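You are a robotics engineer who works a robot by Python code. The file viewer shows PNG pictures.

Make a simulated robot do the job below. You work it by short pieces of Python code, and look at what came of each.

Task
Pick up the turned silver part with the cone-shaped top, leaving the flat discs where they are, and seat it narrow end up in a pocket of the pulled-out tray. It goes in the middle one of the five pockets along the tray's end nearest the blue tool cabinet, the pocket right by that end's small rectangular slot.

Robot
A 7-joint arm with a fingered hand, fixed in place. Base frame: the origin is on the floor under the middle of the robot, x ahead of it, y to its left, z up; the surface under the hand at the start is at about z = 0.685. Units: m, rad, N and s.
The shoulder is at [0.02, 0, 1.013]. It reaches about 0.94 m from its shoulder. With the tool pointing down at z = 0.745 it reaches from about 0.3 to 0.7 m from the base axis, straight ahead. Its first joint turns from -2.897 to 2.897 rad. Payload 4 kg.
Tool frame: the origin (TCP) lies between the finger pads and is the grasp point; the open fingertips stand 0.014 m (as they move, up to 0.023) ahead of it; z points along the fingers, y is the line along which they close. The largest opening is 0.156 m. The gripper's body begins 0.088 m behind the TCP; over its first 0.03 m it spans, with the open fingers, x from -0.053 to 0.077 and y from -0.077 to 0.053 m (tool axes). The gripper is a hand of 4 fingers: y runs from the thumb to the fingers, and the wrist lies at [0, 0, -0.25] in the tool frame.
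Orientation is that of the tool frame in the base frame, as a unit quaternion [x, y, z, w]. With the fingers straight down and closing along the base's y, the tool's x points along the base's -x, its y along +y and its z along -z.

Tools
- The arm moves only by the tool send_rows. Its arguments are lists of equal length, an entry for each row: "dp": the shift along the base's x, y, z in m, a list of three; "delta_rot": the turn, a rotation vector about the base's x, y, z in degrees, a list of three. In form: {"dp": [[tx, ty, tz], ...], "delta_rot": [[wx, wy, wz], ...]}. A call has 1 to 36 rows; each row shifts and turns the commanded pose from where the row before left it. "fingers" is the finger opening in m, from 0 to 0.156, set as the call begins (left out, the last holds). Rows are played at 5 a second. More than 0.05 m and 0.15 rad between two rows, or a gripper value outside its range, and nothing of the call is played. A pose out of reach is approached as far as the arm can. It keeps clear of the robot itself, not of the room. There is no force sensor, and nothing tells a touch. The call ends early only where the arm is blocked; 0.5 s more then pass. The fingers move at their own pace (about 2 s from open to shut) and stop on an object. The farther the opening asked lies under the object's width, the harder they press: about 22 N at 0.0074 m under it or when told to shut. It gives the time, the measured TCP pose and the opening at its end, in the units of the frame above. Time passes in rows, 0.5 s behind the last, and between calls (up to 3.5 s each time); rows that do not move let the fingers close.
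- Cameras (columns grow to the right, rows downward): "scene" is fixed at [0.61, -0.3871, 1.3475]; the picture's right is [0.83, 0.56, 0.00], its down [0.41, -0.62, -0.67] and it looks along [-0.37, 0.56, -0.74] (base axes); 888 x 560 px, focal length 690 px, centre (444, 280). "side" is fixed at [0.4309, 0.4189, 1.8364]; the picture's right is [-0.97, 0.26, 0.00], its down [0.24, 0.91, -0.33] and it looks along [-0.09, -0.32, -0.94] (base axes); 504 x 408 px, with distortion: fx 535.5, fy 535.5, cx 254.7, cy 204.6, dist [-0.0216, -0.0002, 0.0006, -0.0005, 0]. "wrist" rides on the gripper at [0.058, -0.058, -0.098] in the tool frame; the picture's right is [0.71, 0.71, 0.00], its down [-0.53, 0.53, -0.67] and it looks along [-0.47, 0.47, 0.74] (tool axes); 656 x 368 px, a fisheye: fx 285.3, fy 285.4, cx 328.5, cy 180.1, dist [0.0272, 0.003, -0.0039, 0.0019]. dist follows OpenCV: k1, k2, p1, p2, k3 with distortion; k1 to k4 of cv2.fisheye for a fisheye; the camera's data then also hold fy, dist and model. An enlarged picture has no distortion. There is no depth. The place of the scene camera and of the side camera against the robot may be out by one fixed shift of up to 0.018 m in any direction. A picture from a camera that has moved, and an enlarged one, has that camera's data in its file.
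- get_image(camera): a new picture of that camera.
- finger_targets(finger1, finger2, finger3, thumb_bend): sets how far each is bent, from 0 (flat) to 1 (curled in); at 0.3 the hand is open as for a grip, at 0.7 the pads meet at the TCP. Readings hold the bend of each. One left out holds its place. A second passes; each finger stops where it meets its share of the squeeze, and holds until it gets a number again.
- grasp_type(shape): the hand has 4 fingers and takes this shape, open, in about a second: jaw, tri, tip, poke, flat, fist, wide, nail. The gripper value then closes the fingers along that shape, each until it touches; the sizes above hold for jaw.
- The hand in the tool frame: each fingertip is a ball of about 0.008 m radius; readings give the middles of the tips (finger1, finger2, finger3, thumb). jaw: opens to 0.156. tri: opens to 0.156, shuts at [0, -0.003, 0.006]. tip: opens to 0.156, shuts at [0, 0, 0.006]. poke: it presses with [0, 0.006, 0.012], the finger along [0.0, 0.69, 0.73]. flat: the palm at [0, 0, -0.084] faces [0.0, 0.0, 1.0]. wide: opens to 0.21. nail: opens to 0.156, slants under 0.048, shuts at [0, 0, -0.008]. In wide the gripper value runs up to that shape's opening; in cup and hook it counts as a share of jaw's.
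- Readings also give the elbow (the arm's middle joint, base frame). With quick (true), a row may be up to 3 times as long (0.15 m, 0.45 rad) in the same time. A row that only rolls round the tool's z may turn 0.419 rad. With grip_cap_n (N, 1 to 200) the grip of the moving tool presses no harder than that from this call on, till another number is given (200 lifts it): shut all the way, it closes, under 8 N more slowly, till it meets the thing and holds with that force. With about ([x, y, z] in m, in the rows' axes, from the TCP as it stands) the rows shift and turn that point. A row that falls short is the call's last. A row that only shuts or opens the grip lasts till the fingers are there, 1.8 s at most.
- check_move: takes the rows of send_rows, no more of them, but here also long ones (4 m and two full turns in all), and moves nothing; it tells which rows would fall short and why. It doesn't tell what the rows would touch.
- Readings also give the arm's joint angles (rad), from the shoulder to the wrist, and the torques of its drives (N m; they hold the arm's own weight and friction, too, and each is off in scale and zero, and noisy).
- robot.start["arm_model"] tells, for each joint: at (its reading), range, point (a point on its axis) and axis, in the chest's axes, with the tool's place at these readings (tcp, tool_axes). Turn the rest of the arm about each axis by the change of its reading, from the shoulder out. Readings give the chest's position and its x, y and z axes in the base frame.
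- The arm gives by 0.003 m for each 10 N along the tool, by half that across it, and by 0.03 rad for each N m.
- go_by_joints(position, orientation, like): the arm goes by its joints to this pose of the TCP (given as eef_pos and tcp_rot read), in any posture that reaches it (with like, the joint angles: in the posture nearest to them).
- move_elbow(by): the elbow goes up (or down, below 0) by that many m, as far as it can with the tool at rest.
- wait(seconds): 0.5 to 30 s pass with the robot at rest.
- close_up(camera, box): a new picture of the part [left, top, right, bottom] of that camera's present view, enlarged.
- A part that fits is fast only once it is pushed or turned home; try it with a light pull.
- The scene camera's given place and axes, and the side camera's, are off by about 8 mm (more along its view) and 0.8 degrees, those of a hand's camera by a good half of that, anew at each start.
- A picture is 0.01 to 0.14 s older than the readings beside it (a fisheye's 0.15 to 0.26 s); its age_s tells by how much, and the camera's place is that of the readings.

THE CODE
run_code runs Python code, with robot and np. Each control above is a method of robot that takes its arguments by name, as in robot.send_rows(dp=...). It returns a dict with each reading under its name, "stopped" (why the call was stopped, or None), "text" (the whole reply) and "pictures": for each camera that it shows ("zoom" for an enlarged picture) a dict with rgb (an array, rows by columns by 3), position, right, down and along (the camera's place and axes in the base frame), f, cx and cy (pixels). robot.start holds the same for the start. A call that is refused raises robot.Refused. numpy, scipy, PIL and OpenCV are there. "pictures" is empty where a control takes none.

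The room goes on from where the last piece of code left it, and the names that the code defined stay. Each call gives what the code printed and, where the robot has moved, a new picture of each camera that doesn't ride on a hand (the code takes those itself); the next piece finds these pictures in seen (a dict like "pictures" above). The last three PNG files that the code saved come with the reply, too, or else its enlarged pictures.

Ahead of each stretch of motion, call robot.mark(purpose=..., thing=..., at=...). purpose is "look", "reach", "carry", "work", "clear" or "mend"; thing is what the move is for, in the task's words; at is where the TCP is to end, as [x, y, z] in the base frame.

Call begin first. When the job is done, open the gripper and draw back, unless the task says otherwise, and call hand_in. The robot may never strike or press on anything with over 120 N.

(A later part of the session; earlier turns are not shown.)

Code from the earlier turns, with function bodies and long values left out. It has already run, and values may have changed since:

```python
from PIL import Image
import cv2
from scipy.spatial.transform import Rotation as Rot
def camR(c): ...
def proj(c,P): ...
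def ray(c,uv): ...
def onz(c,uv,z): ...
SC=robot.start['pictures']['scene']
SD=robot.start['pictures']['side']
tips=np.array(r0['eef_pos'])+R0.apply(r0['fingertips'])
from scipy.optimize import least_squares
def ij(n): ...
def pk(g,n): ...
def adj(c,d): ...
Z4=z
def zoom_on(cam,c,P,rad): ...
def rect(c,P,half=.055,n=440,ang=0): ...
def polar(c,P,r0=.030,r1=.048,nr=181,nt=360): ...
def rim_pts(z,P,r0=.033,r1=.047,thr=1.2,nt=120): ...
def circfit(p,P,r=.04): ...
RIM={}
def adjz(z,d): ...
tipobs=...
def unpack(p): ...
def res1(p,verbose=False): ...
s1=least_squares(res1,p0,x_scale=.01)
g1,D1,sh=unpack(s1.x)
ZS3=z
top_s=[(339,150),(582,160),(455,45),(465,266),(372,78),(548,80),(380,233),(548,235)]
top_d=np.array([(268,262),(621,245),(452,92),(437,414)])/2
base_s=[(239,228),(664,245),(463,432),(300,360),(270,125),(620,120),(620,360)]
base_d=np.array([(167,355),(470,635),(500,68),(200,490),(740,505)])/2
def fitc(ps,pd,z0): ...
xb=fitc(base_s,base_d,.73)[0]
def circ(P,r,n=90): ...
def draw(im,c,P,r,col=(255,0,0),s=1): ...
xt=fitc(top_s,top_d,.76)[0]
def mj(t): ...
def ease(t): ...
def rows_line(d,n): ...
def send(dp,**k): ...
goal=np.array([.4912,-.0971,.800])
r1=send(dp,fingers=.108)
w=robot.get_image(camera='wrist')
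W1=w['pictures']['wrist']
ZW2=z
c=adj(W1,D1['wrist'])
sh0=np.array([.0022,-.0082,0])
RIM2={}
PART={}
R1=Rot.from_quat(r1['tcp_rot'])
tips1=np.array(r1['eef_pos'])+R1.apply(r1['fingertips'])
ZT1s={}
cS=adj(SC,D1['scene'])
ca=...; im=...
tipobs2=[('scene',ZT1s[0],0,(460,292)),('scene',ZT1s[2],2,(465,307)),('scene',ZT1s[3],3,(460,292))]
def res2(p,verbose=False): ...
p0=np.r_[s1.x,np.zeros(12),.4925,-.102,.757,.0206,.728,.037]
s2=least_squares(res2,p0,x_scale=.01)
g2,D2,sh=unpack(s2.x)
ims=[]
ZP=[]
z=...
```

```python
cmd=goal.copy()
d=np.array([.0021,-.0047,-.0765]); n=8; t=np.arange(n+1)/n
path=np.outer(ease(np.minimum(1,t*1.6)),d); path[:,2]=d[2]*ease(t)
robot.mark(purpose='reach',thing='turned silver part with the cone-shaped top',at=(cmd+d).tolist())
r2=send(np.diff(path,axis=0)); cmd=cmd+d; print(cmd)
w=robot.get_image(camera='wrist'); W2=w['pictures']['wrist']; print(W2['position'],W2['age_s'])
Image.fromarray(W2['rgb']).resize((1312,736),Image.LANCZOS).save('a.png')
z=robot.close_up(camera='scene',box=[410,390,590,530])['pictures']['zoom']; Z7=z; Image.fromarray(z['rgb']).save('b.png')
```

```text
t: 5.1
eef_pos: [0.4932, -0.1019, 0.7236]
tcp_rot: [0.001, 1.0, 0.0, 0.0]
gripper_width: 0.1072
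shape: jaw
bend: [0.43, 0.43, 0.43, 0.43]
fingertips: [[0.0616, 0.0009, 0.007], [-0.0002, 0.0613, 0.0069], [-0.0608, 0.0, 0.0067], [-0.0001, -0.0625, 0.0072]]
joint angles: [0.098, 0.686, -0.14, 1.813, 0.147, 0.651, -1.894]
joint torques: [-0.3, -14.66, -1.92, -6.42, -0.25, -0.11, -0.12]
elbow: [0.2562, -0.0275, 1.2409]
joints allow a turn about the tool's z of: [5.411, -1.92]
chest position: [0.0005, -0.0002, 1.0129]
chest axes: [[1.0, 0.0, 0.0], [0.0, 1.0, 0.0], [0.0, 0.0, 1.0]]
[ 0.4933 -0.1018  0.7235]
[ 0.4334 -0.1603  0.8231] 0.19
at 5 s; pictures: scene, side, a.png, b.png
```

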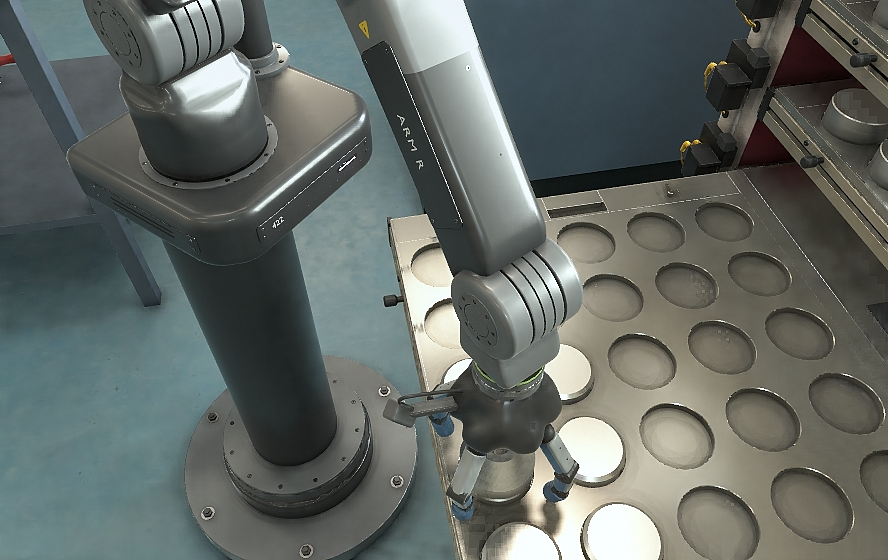

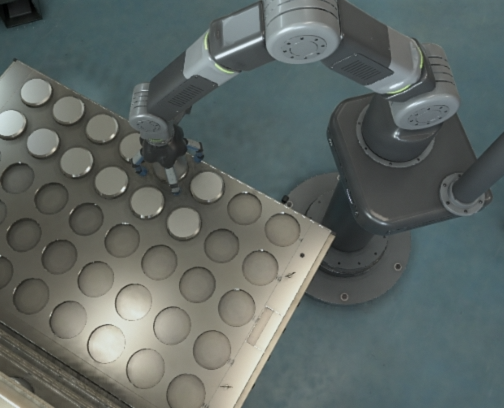

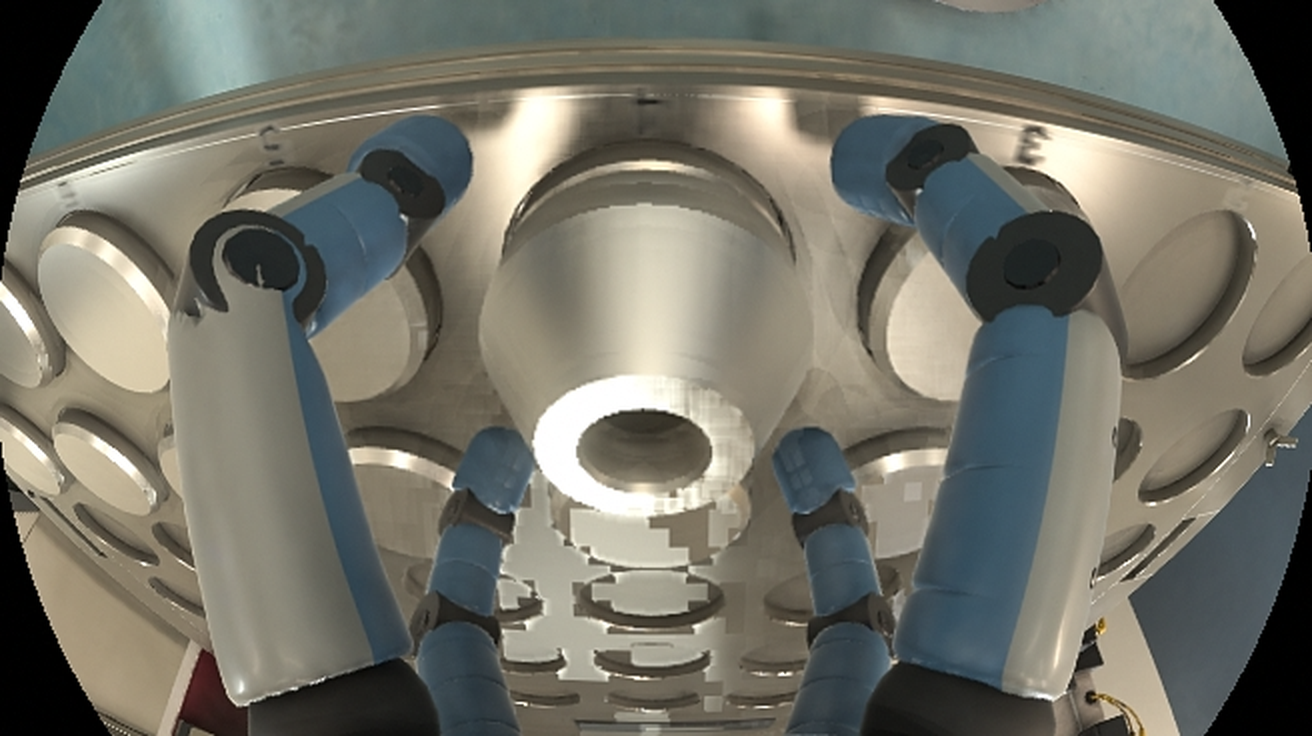

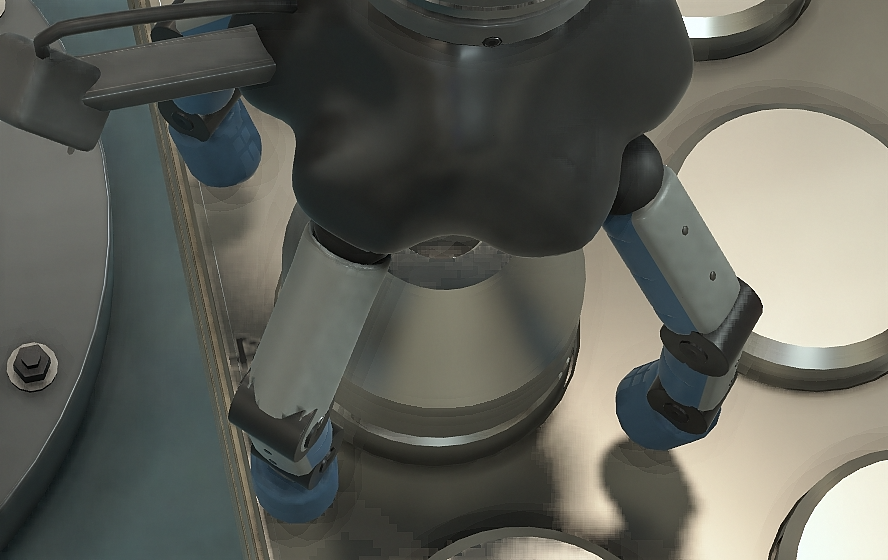

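```python
ZW3=robot.close_up(camera='wrist',box=[225,60,425,265])['pictures']['zoom']
ca=adj(ZW3,D2['wrist']); pt=s2.x[40:46]
for nm,zz,rr in(('top',pt[2],pt[3]),('base',pt[4],pt[5])):
    P=np.r_[pt[:2],zz]; p=rim_pts(ca,P,rr-.003,rr+.003,thr=.8); xx,m=circfit(p,P); print(nm,xx,m.sum(),len(p)); PART['w2',nm]=(ZW3,proj(ca,p[m]))
RIM3={}
for n in ['A2','B2','C4']:
    P=pk(g2,n); z=zoom_on('wrist',adj(W2,D2['wrist']),P,.055); c_=adj(z,D2['wrist'])
    p=rim_pts(c_,P,.033,.046); x,m=circfit(p,P); print(n,x,x[:2]-P[:2],m.sum(),len(p)); RIM3[n]=(z,proj(c_,p[m]))
robot.mark(purpose='reach',thing='turned silver part with the cone-shaped top',at=cmd.tolist())
r3=send(np.zeros((1,3)),fingers=0.0)
w=robot.get_image(camera='wrist'); W3=w['pictures']['wrist']; print(W3['position'],W3['age_s'])
Image.fromarray(W3['rgb']).resize((1312,736),Image.LANCZOS).save('a.png')
z=robot.close_up(camera='scene',box=[430,420,570,520])['pictures']['zoom']; Z8=z; Image.fromarray(z['rgb']).save('b.png')
ZW4=robot.close_up(camera='wrist',box=[225,60,425,265])['pictures']['zoom']
Image.fromarray(np.hstack([ZW3['rgb'],ZW4['rgb']])).save('c.png')
```

```text
top [ 0.4917 -0.1015  0.0207] 93 117
base [ 0.4917 -0.1001  0.0386] 49 93
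A2 [0.3556 0.0355 0.039 ] [ 0.0002 -0.0007] 74 115
B2 [0.4251 0.1049 0.0388] [-0.0006 -0.0013] 31 40
C4 [0.6318 0.0382 0.0396] [-0.0015 -0.0004] 97 120
t: 7.3
eef_pos: [0.4938, -0.1028, 0.7234]
tcp_rot: [0.001, 1.0, 0.0, 0.001]
gripper_width: 0.0697
shape: jaw
bend: [0.53, 0.53, 0.52, 0.52]
fingertips: [[0.042, -0.0007, 0.0059], [0.0003, 0.0407, 0.0063], [-0.0423, -0.0003, 0.0063], [0.0004, -0.044, 0.0057]]
joint angles: [0.098, 0.688, -0.14, 1.813, 0.147, 0.649, -1.894]
joint torques: [-0.13, -15.67, -1.5, -5.65, -0.14, -0.01, -0.21]
elbow: [0.2545, -0.0275, 1.2391]
joints allow a turn about the tool's z of: [5.411, -1.92]
chest position: [0.0005, -0.0002, 1.0129]
chest axes: [[1.0, 0.0, 0.0], [0.0, 1.0, 0.0], [0.0, 0.0, 1.0]]
[ 0.4344 -0.1607  0.8222] 0.189
at 7 s; pictures: scene, side, a.png, b.png, c.png
```

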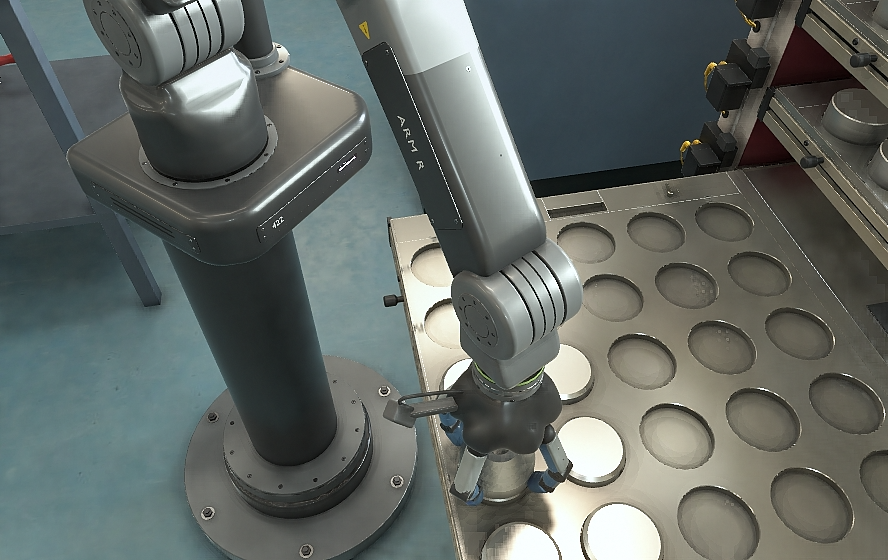

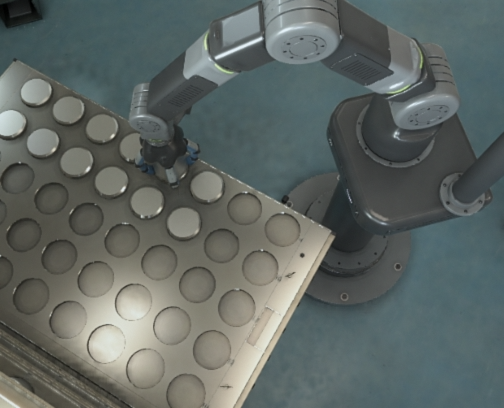

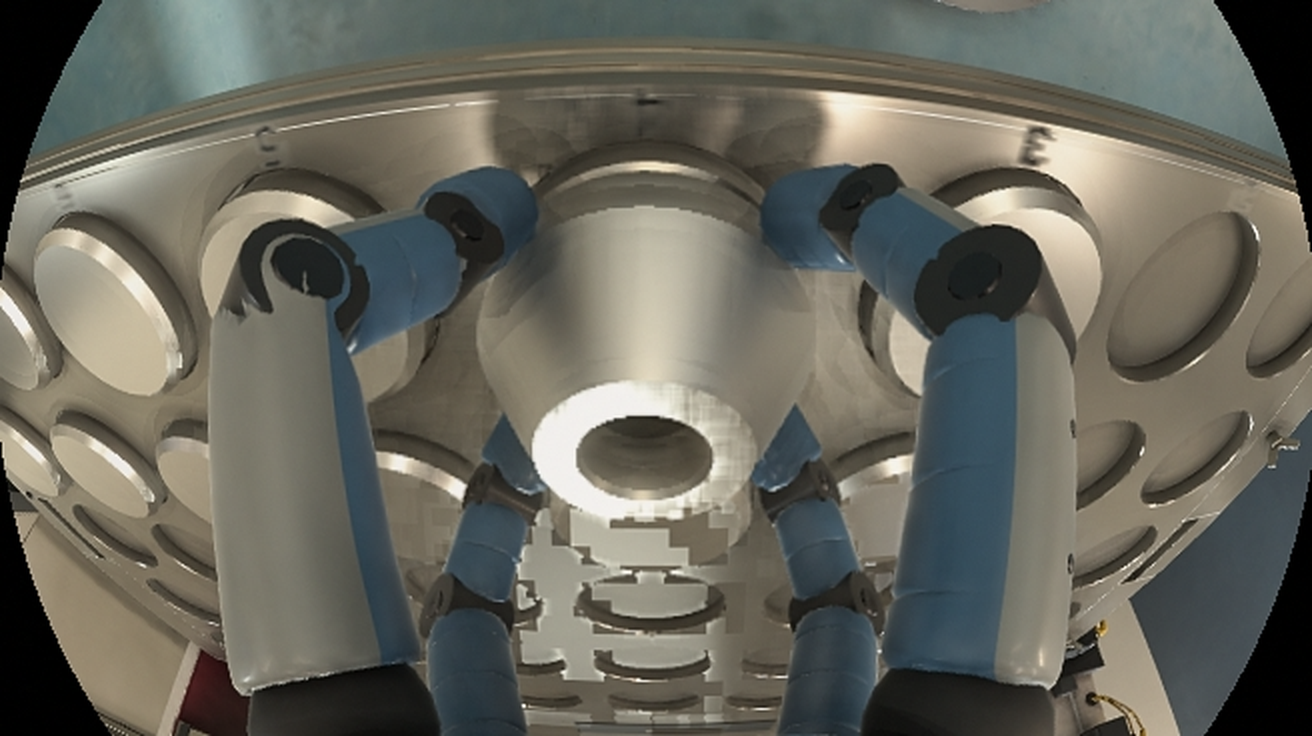

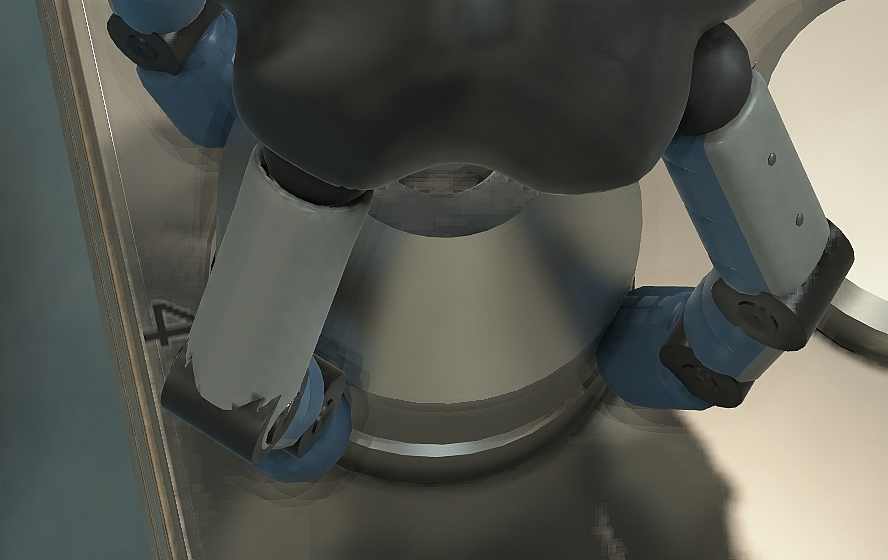

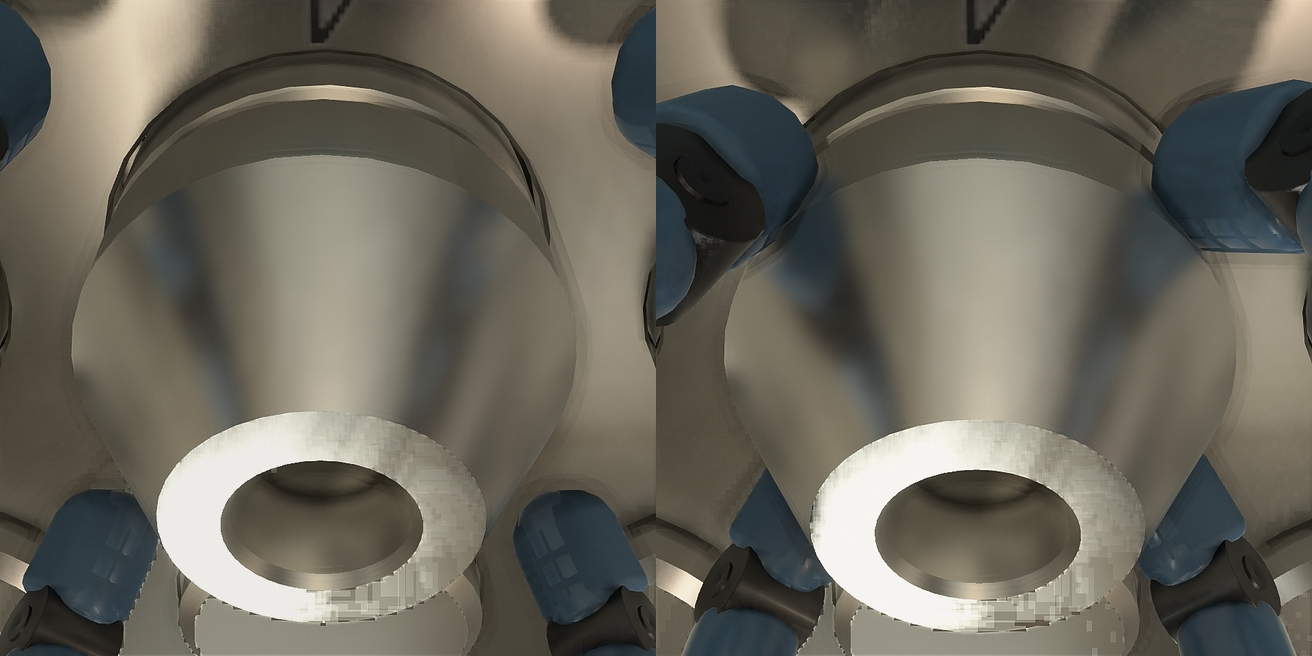

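```python
robot.mark(purpose='carry',thing='turned silver part with the cone-shaped top',at=[.4277,.245,.7235])
d=np.array([0,0,.05]); r4=send(rows_line(d,7)); cmd=cmd+d; print(cmd)
w=robot.get_image(camera='wrist'); W4=w['pictures']['wrist']; print(W4['position'],W4['age_s'])
Image.fromarray(W4['rgb']).resize((1312,736),Image.LANCZOS).save('a.png')
z=robot.close_up(camera='scene',box=[420,390,580,520])['pictures']['zoom']; Z9=z; Image.fromarray(z['rgb']).save('b.png')
ZW5=robot.close_up(camera='wrist',box=[225,60,425,265])['pictures']['zoom']
Image.fromarray(np.hstack([ZW4['rgb'],ZW5['rgb']])).save('c.png')
```

```text
t: 9.2
eef_pos: [0.4928, -0.1026, 0.7743]
tcp_rot: [0.001, 1.0, 0.0, 0.001]
gripper_width: 0.0697
shape: jaw
bend: [0.53, 0.53, 0.52, 0.51]
fingertips: [[0.042, -0.0007, 0.0059], [0.0003, 0.0407, 0.0063], [-0.0423, -0.0003, 0.0063], [0.0004, -0.044, 0.0057]]
joint angles: [0.089, 0.579, -0.15, 1.82, 0.12, 0.749, -1.874]
joint torques: [-0.45, -16.24, -1.92, -7.74, -0.32, 0.08, -0.13]
elbow: [0.227, -0.0249, 1.2643]
joints allow a turn about the tool's z of: [5.411, -1.745]
chest position: [0.0006, -0.0002, 1.0129]
chest axes: [[1.0, 0.0, -0.0001], [0.0, 1.0, 0.0], [0.0001, 0.0, 1.0]]
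[ 0.4933 -0.1018  0.7735]
[ 0.435  -0.1601  0.8718] 0.189
at 9 s; pictures: scene, side, a.png, b.png, c.png
```

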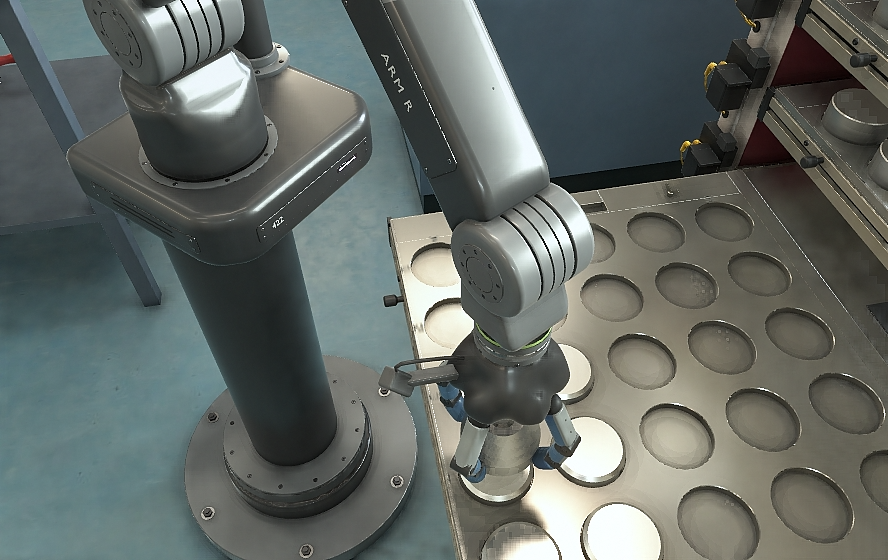

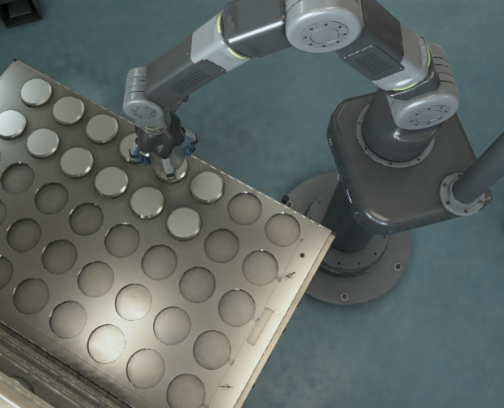

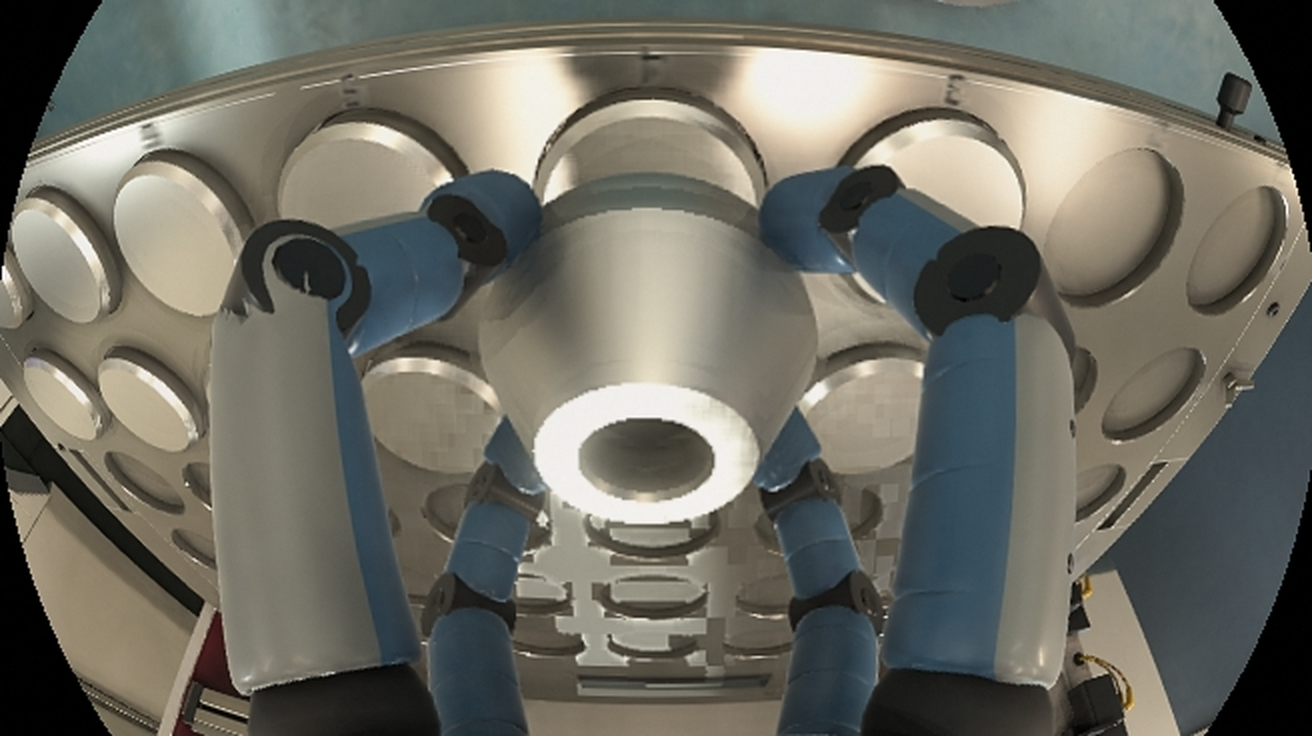

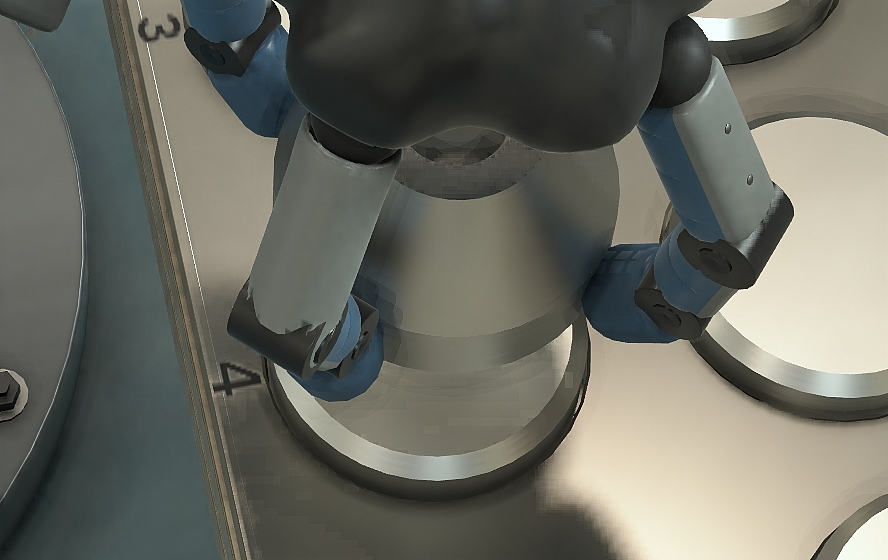

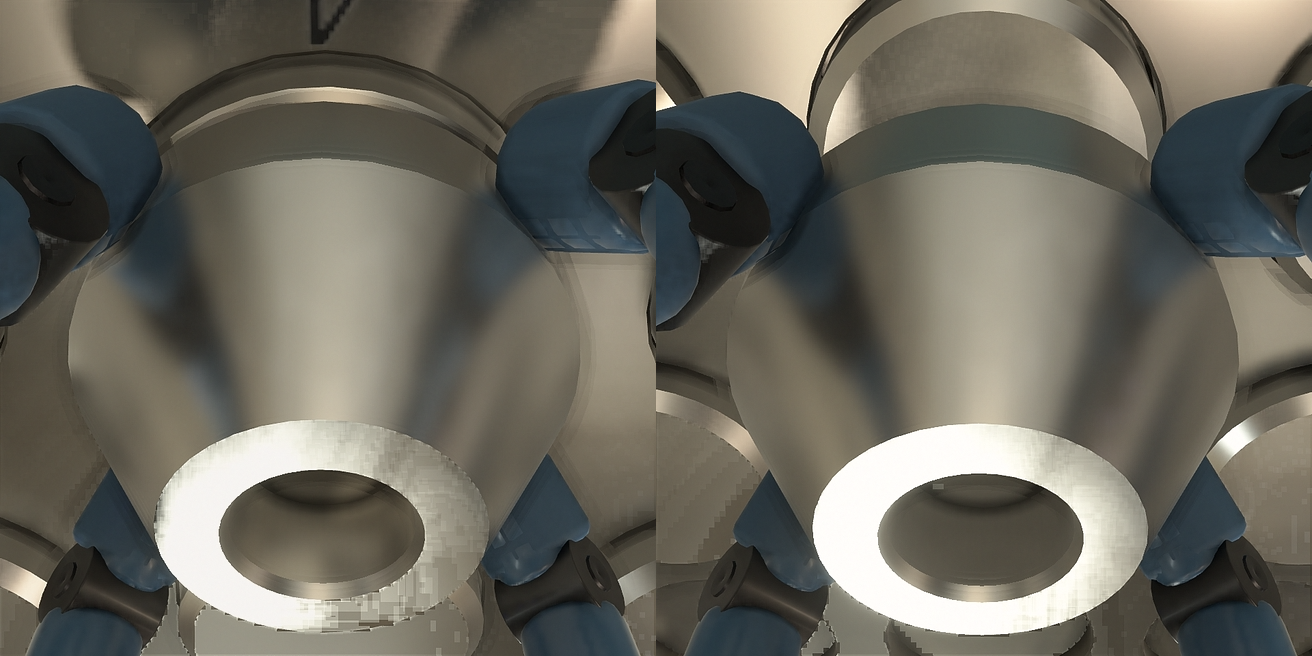

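```python
c9=adj(Z9,D2['scene']); P=pk(g2,'A4')
# discs: top face circle from scene + side + wrist
zb=robot.close_up(camera='scene',box=[545,410,635,495])['pictures']['zoom']
zs=robot.close_up(camera='side',box=[122,177,172,227])['pictures']['zoom']
zs2=robot.close_up(camera='side',box=[86,157,136,207])['pictures']['zoom']
zw=zoom_on('wrist',adj(W4,D2['wrist']),pk(g2,'A4'),.05)
Image.fromarray(zw['rgb']).save('a.png')
for h in(.011,.012,.013,.014):
    Pb=pk(g2,'B4')+[0,0,h]
    a=circfit(rim_pts(adj(zb,D2['scene']),Pb,.031,.0355),Pb)[0]; b=circfit(rim_pts(adj(zs,D2['side']),Pb,.031,.0355),Pb)[0]
    print(h,a,b,Pb)
print('wingnuts',onz(adj(SC,D2['scene']),[(491,220),(671,194)],g2[2]))
im=Z9['rgb'].copy()
for zz in(.7594,.7774): draw(im,c9,[.4929,-.1015,zz],.0376)
R4=Rot.from_quat(r4['tcp_rot']); tips4=np.array([.4933,-.1018,.7732])+R4.apply(r4['fingertips'])
for T in tips4:
    uv=proj(c9,T)[0]; cv2.circle(im,(int(uv[0]),int(uv[1])),int(.008*c9['f']/((T-c9['position'])@c9['along'])),(255,255,0),1)
Image.fromarray(im).save('b.png')
ca=adj(ZW5,D2['wrist']); im=ZW5['rgb'].copy()
P=np.r_[pt[:2],pt[2]+.05]; p=rim_pts(ca,P,.0178,.0238,thr=.8); xx,m=circfit(p,P); print('top',xx,m.sum())
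draw(im,ca,np.r_[xx[:2],P[2]],xx[2])
for zz in(.7594,.7774): draw(im,ca,[*xx[:2],zz],.0376)
Image.fromarray(im).save('c.png')
```

```text
0.011 [ 0.5626 -0.0303  0.0339] [ 0.5632 -0.0323  0.0338] [ 0.563  -0.0315  0.7075]
0.012 [ 0.5627 -0.0309  0.0338] [ 0.5631 -0.0319  0.0338] [ 0.563  -0.0315  0.7085]
0.013 [ 0.5627 -0.0314  0.0338] [ 0.563  -0.0315  0.0337] [ 0.563  -0.0315  0.7095]
0.014 [ 0.5628 -0.032   0.0337] [ 0.5629 -0.0311  0.0337] [ 0.563  -0.0315  0.7105]
wingnuts [[0.2992 0.2115 0.6965]
 [0.4862 0.398  0.6965]]
top [ 0.4936 -0.1006  0.0209] 105
at 9 s; pictures: a.png, b.png, c.png
```

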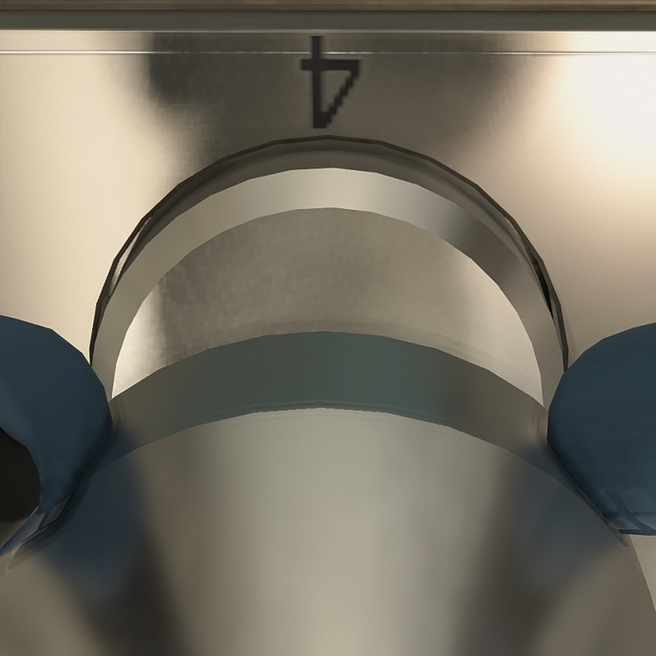

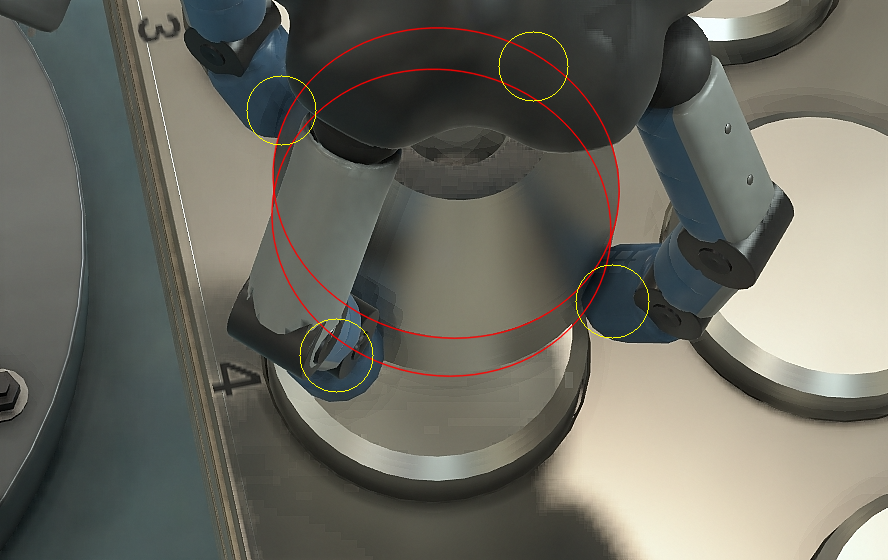

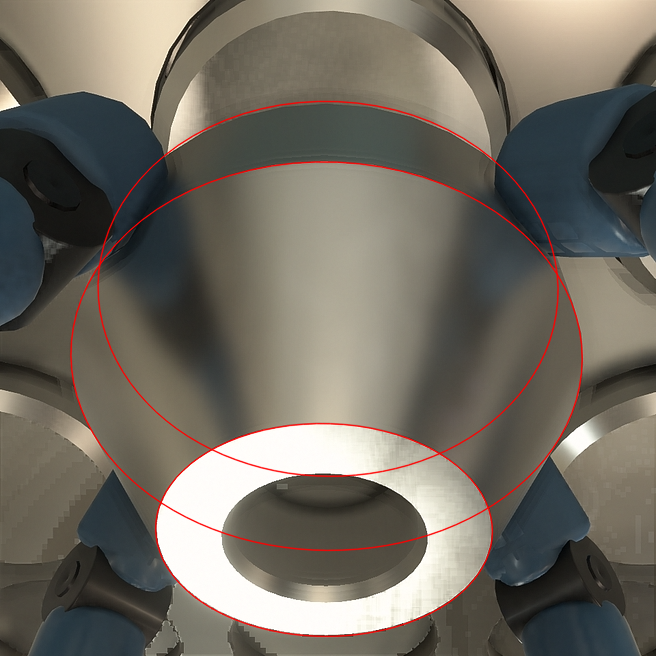

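```python
goal=np.array([.4274,.2446,.7205]); d=goal-cmd; n=16; t=np.arange(n+1)/n
path=np.outer(ease(t),d); path[:,2]=d[2]*ease(np.clip((t-.5)/.5,0,1))
print(np.c_[(cmd+path)][::2]); dp=np.diff(path,axis=0)
print(robot.check_move(dp=dp.tolist(),delta_rot=np.zeros_like(dp).tolist())['text'])
robot.mark(purpose='carry',thing='turned silver part with the cone-shaped top',at=[.4274,.2446,.7115])
r5=send(np.vstack([dp,np.zeros((1,3))])); cmd=goal.copy()
w=robot.get_image(camera='wrist'); W5=w['pictures']['wrist']; print(W5['position'],W5['age_s'])
Image.fromarray(W5['rgb']).resize((1312,736),Image.LANCZOS).save('a.png')
Z10=robot.close_up(camera='scene',box=[525,185,655,275])['pictures']['zoom']; Image.fromarray(Z10['rgb']).save('b.png')
ZW6=robot.close_up(camera='wrist',box=[225,60,425,265])['pictures']['zoom']
Image.fromarray(np.hstack([ZW5['rgb'],ZW6['rgb']])).save('c.png')
```

```text
[[ 0.4933 -0.1018  0.7735]
 [ 0.4908 -0.0886  0.7735]
 [ 0.4836 -0.0511  0.7735]
 [ 0.473   0.0051  0.7735]
 [ 0.4604  0.0714  0.7735]
 [ 0.4477  0.1377  0.7657]
 [ 0.4371  0.1939  0.747 ]
 [ 0.4299  0.2314  0.7283]
 [ 0.4274  0.2446  0.7205]]
every row is in reach
fingertips at the last pose, as now bent (base frame): [[0.385, 0.244, 0.715], [0.427, 0.285, 0.715], [0.47, 0.244, 0.715], [0.427, 0.2, 0.715]]
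t: 13.3
eef_pos: [0.4278, 0.2449, 0.7234]
tcp_rot: [0.001, 1.0, 0.0, 0.001]
gripper_width: 0.003
shape: jaw
bend: [0.69, 0.69, 0.69, 0.68]
fingertips: [[0.0096, 0.0, 0.0074], [-0.0003, 0.0084, 0.0072], [-0.0103, -0.0004, 0.0072], [-0.0002, -0.0121, 0.0057]]
joint angles: [-0.614, 0.67, -0.089, 1.847, 0.094, 0.627, -1.103]
joint torques: [0.01, -14.43, -1.46, -5.5, -0.25, -0.02, -0.15]
elbow: [0.2111, 0.1303, 1.2441]
joints allow a turn about the tool's z of: [4.712, -2.618]
chest position: [0.0005, -0.0002, 1.0129]
chest axes: [[1.0, 0.0, 0.0], [0.0, 1.0, 0.0], [0.0, 0.0, 1.0]]
[0.3694 0.1855 0.8191] 0.204
at 13 s; pictures: scene, side, a.png, b.png, c.png
```

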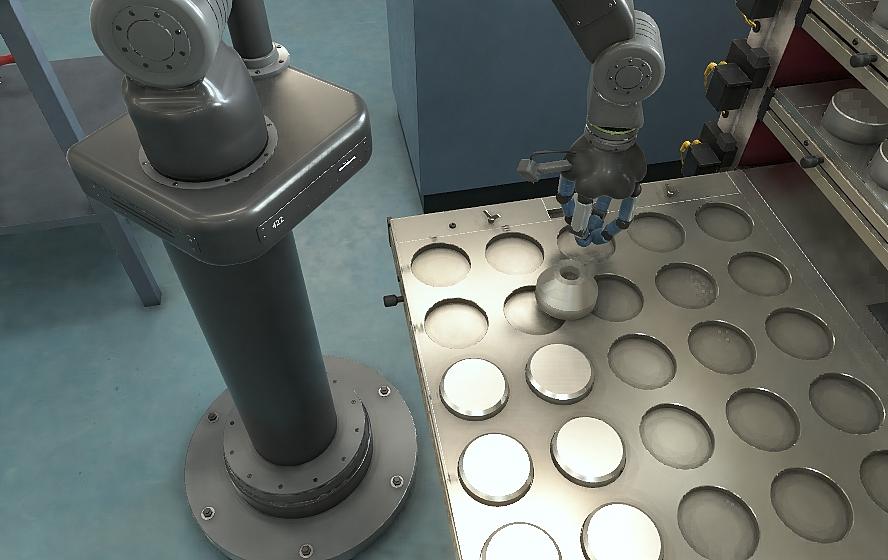

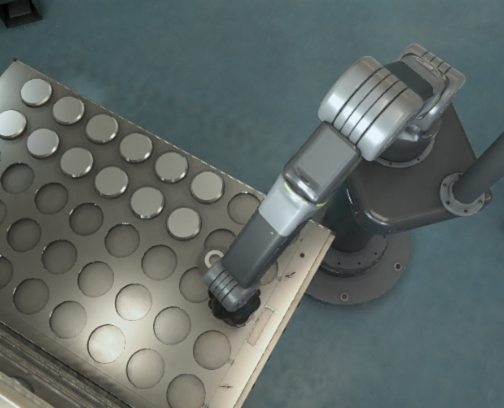

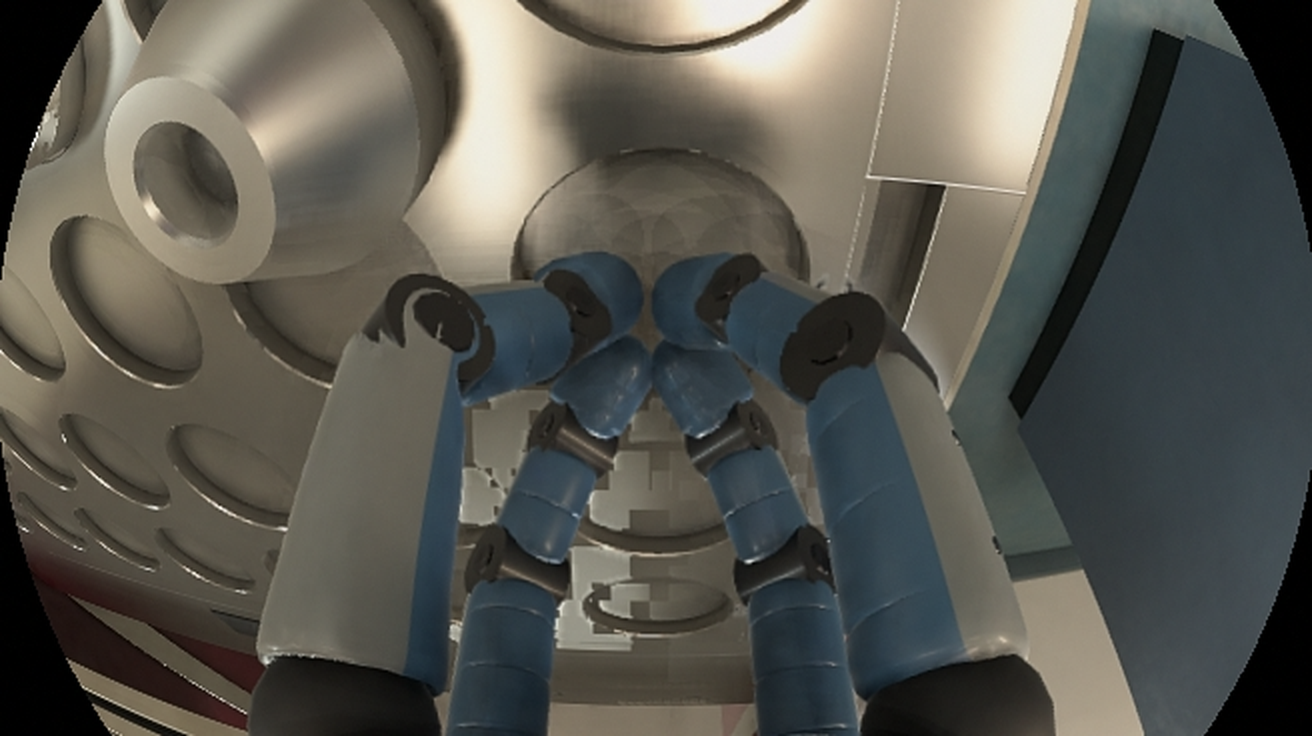

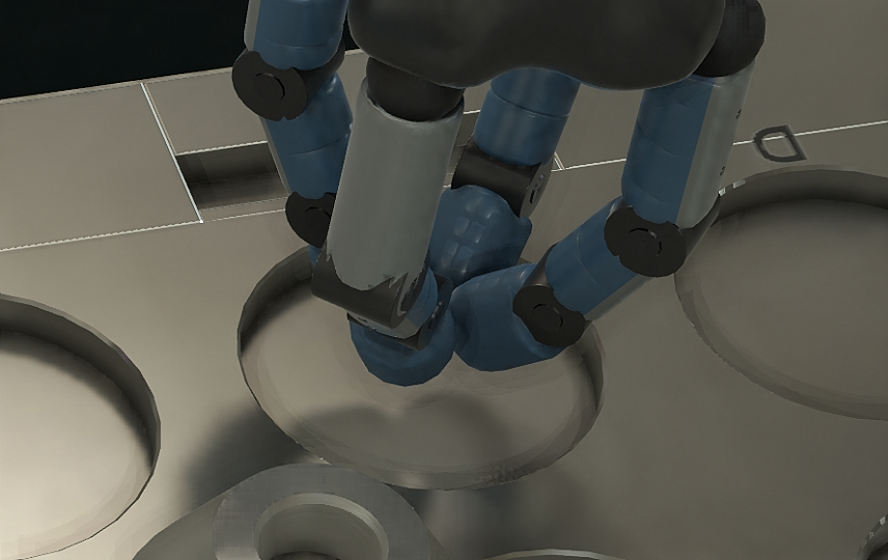

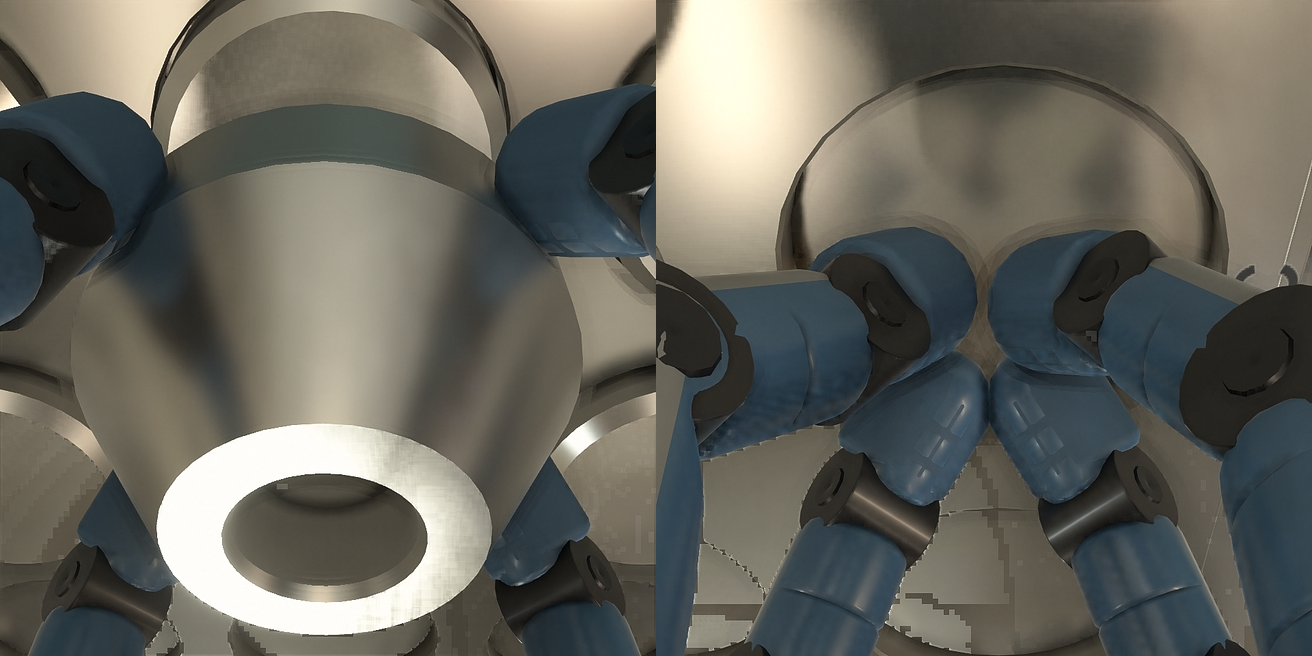

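```python
Z11=robot.close_up(camera='scene',box=[520,250,616,330])['pictures']['zoom']; Image.fromarray(Z11['rgb']).save('a.png')
ZS4=robot.close_up(camera='side',box=[185,232,250,290])['pictures']['zoom']
ZW7=robot.close_up(camera='wrist',box=[45,0,240,160])['pictures']['zoom']
c11=adj(Z11,D2['scene']); cs4=adj(ZS4,D2['side']); cw7=adj(ZW7,D2['wrist'])
H=.7554-.7095; zt=g2[2]+H
P=onz(adj(SC,D2['scene']),(569,272),zt)[0]; print(P)
for nm,c in(('scene',c11),('side',cs4),('wrist',cw7)):
    p=rim_pts(c,P,.017,.026,thr=.8); xx,m=circfit(p,P); print(nm,xx,m.sum(),len(p))
im=cv2.resize(ZS4['rgb'],(810,656)); Image.fromarray(np.hstack([im,ZW7['rgb']])).save('b.png')
a=robot.get_image(camera='side')['pictures']['side']['rgb']; 
Image.fromarray(np.hstack([SD['rgb'][50:260,:260],a[50:260,:260]])).resize((1560,630),Image.LANCZOS).save('c.png')
```

```text
[0.4459 0.1441 0.7424]
scene [0.447  0.1448 0.0209] 71 111
side [0.4472 0.1448 0.0209] 70 71
wrist [0.445  0.148  0.0206] 62 113
at 13 s; pictures: a.png, b.png, c.png
```

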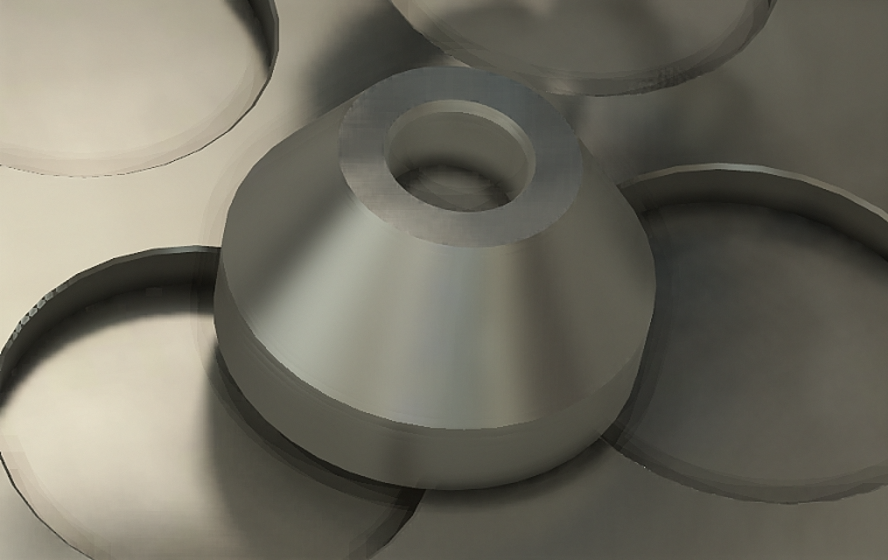

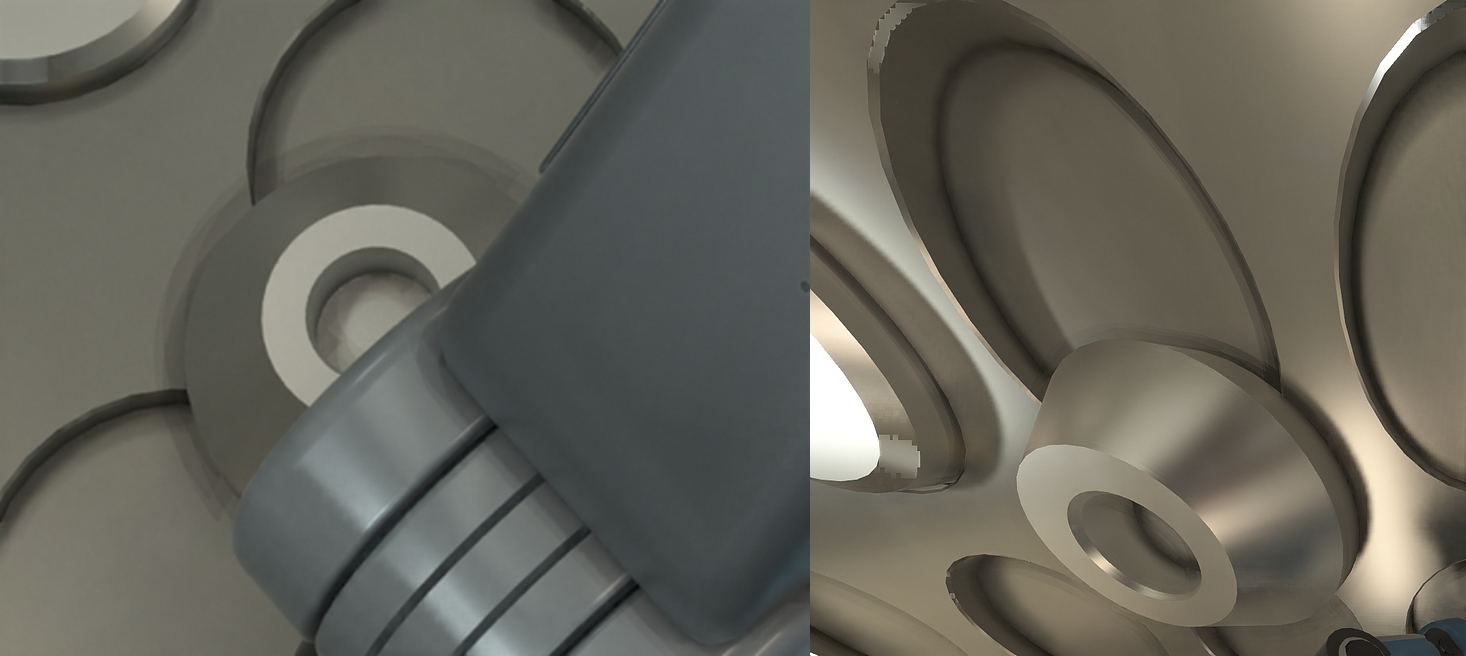

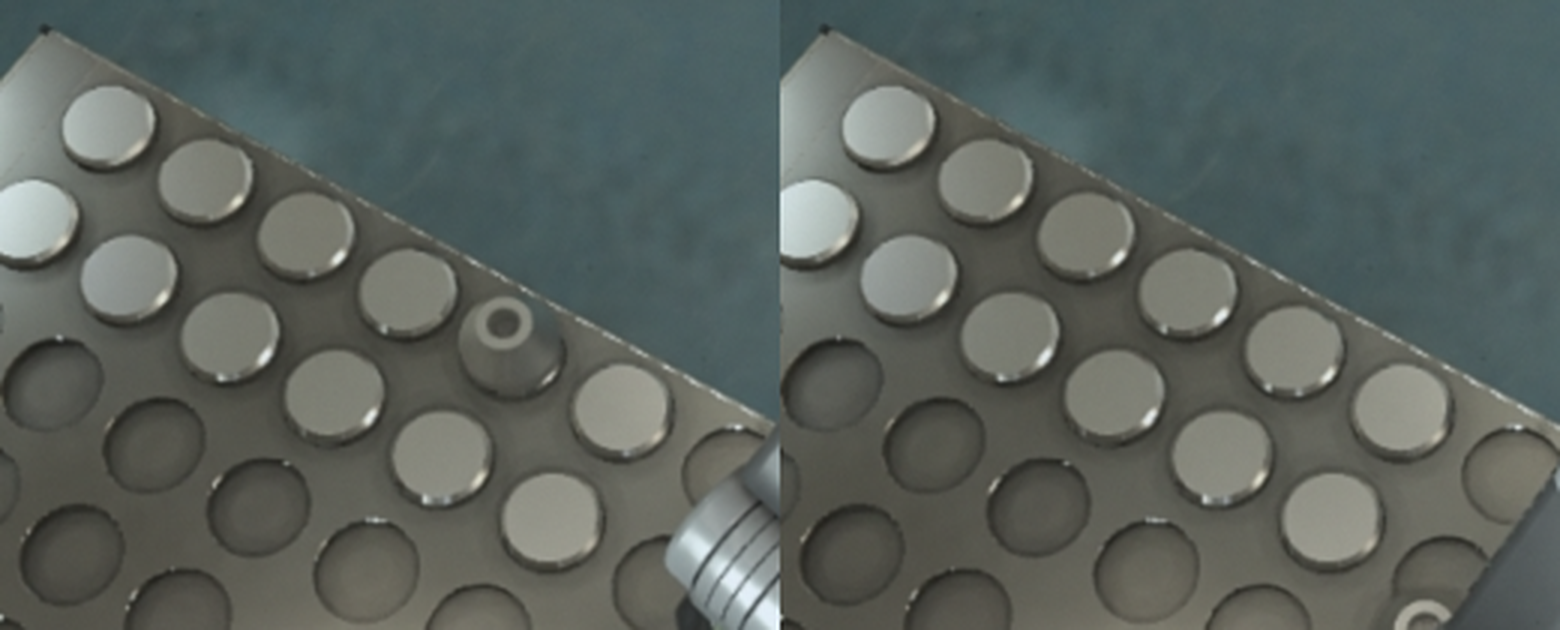

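```python
def vline(im,c,xy,z0,z1,s=1):
    for zz in np.arange(z0,z1+1e-6,.003):
        u=proj(c,[*xy,zz])[0]*s; cv2.circle(im,(int(u[0]),int(u[1])),2,(255,0,0) if abs(zz-z0)>1e-6 else (255,255,0),-1)
ca=adj(ZW5,D2['wrist']); im=cv2.resize(ZW5['rgb'],None,fx=2,fy=2,interpolation=cv2.INTER_CUBIC); im=np.clip(im*1.6,0,255).astype(np.uint8)
c0=np.array([.4936,-.1006])
vline(im,ca,c0+[-.0376,0],.7594,.7774,2); vline(im,ca,c0+[0,-.0376],.7594,.7774,2)
Image.fromarray(im[100:650]).save('a.png')
ca=adj(Z8,D2['scene']); im=cv2.resize(Z8['rgb'],None,fx=2,fy=2,interpolation=cv2.INTER_CUBIC); im=np.clip(im*1.6,0,255).astype(np.uint8)
vline(im,ca,pt[:2]+[.0376,0],.7095,.7275,2); vline(im,ca,pt[:2]+[-.0376,0],.7095,.7275,2)
Image.fromarray(im[400:1000,500:1700]).save('b.png')
# wrist pose from pockets
def wrist_pose(Wc,names,extra=[]):
    obs=[]
    for n in names:
        P=pk(g2,n); z=zoom_on('wrist',adj(Wc,D2['wrist']),P,.05); c_=adj(z,D2['wrist'])
        p=rim_pts(c_,P,.034,.045); x,m=circfit(p,P); print(n,x,(x[:2]-P[:2])*1e3,m.sum(),len(p)); obs.append((n,z,proj(c_,p[m])))
    return obs
obs5=wrist_pose(W5,['C1','B1','D3','E3','E2','C3','E1'])
print({a:b for a,b in W5.items() if a!='rgb'})
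```

```text
C1 [0.4259 0.2473 0.0391] [-1.4577  2.0786] 67 94
B1 [0.3562 0.1776 0.0391] [-0.8758  2.4283] 54 59
D3 [0.6319 0.1803 0.0391] [-3.0289  2.7263] 65 93
E3 [0.7017 0.2492 0.0383] [-3.5209  1.5591] 23 31
E2 [ 1.084  -0.7473  1.1224] [  447.4276 -1063.8679] 16 29
C3 [0.5626 0.1106 0.0392] [-2.0347  3.1246] 105 114
E1 [0.5647 0.386  0.0389] [-3.2611  0.5825] 85 116
{'position': array([0.3694, 0.1855, 0.8191]), 'right': array([-0.7079,  0.7063, -0.0011]), 'down': array([0.5246, 0.5268, 0.6689]), 'along': array([ 0.4729,  0.4729, -0.7434]), 'f': 285.3, 'cx': 328.5, 'cy': 180.1, 'fy': 285.4, 'dist': array([ 0.0272,  0.003 , -0.0039,  0.0019]), 'model': 'fisheye', 'age_s': 0.204}
at 13 s; pictures: a.png, b.png
```

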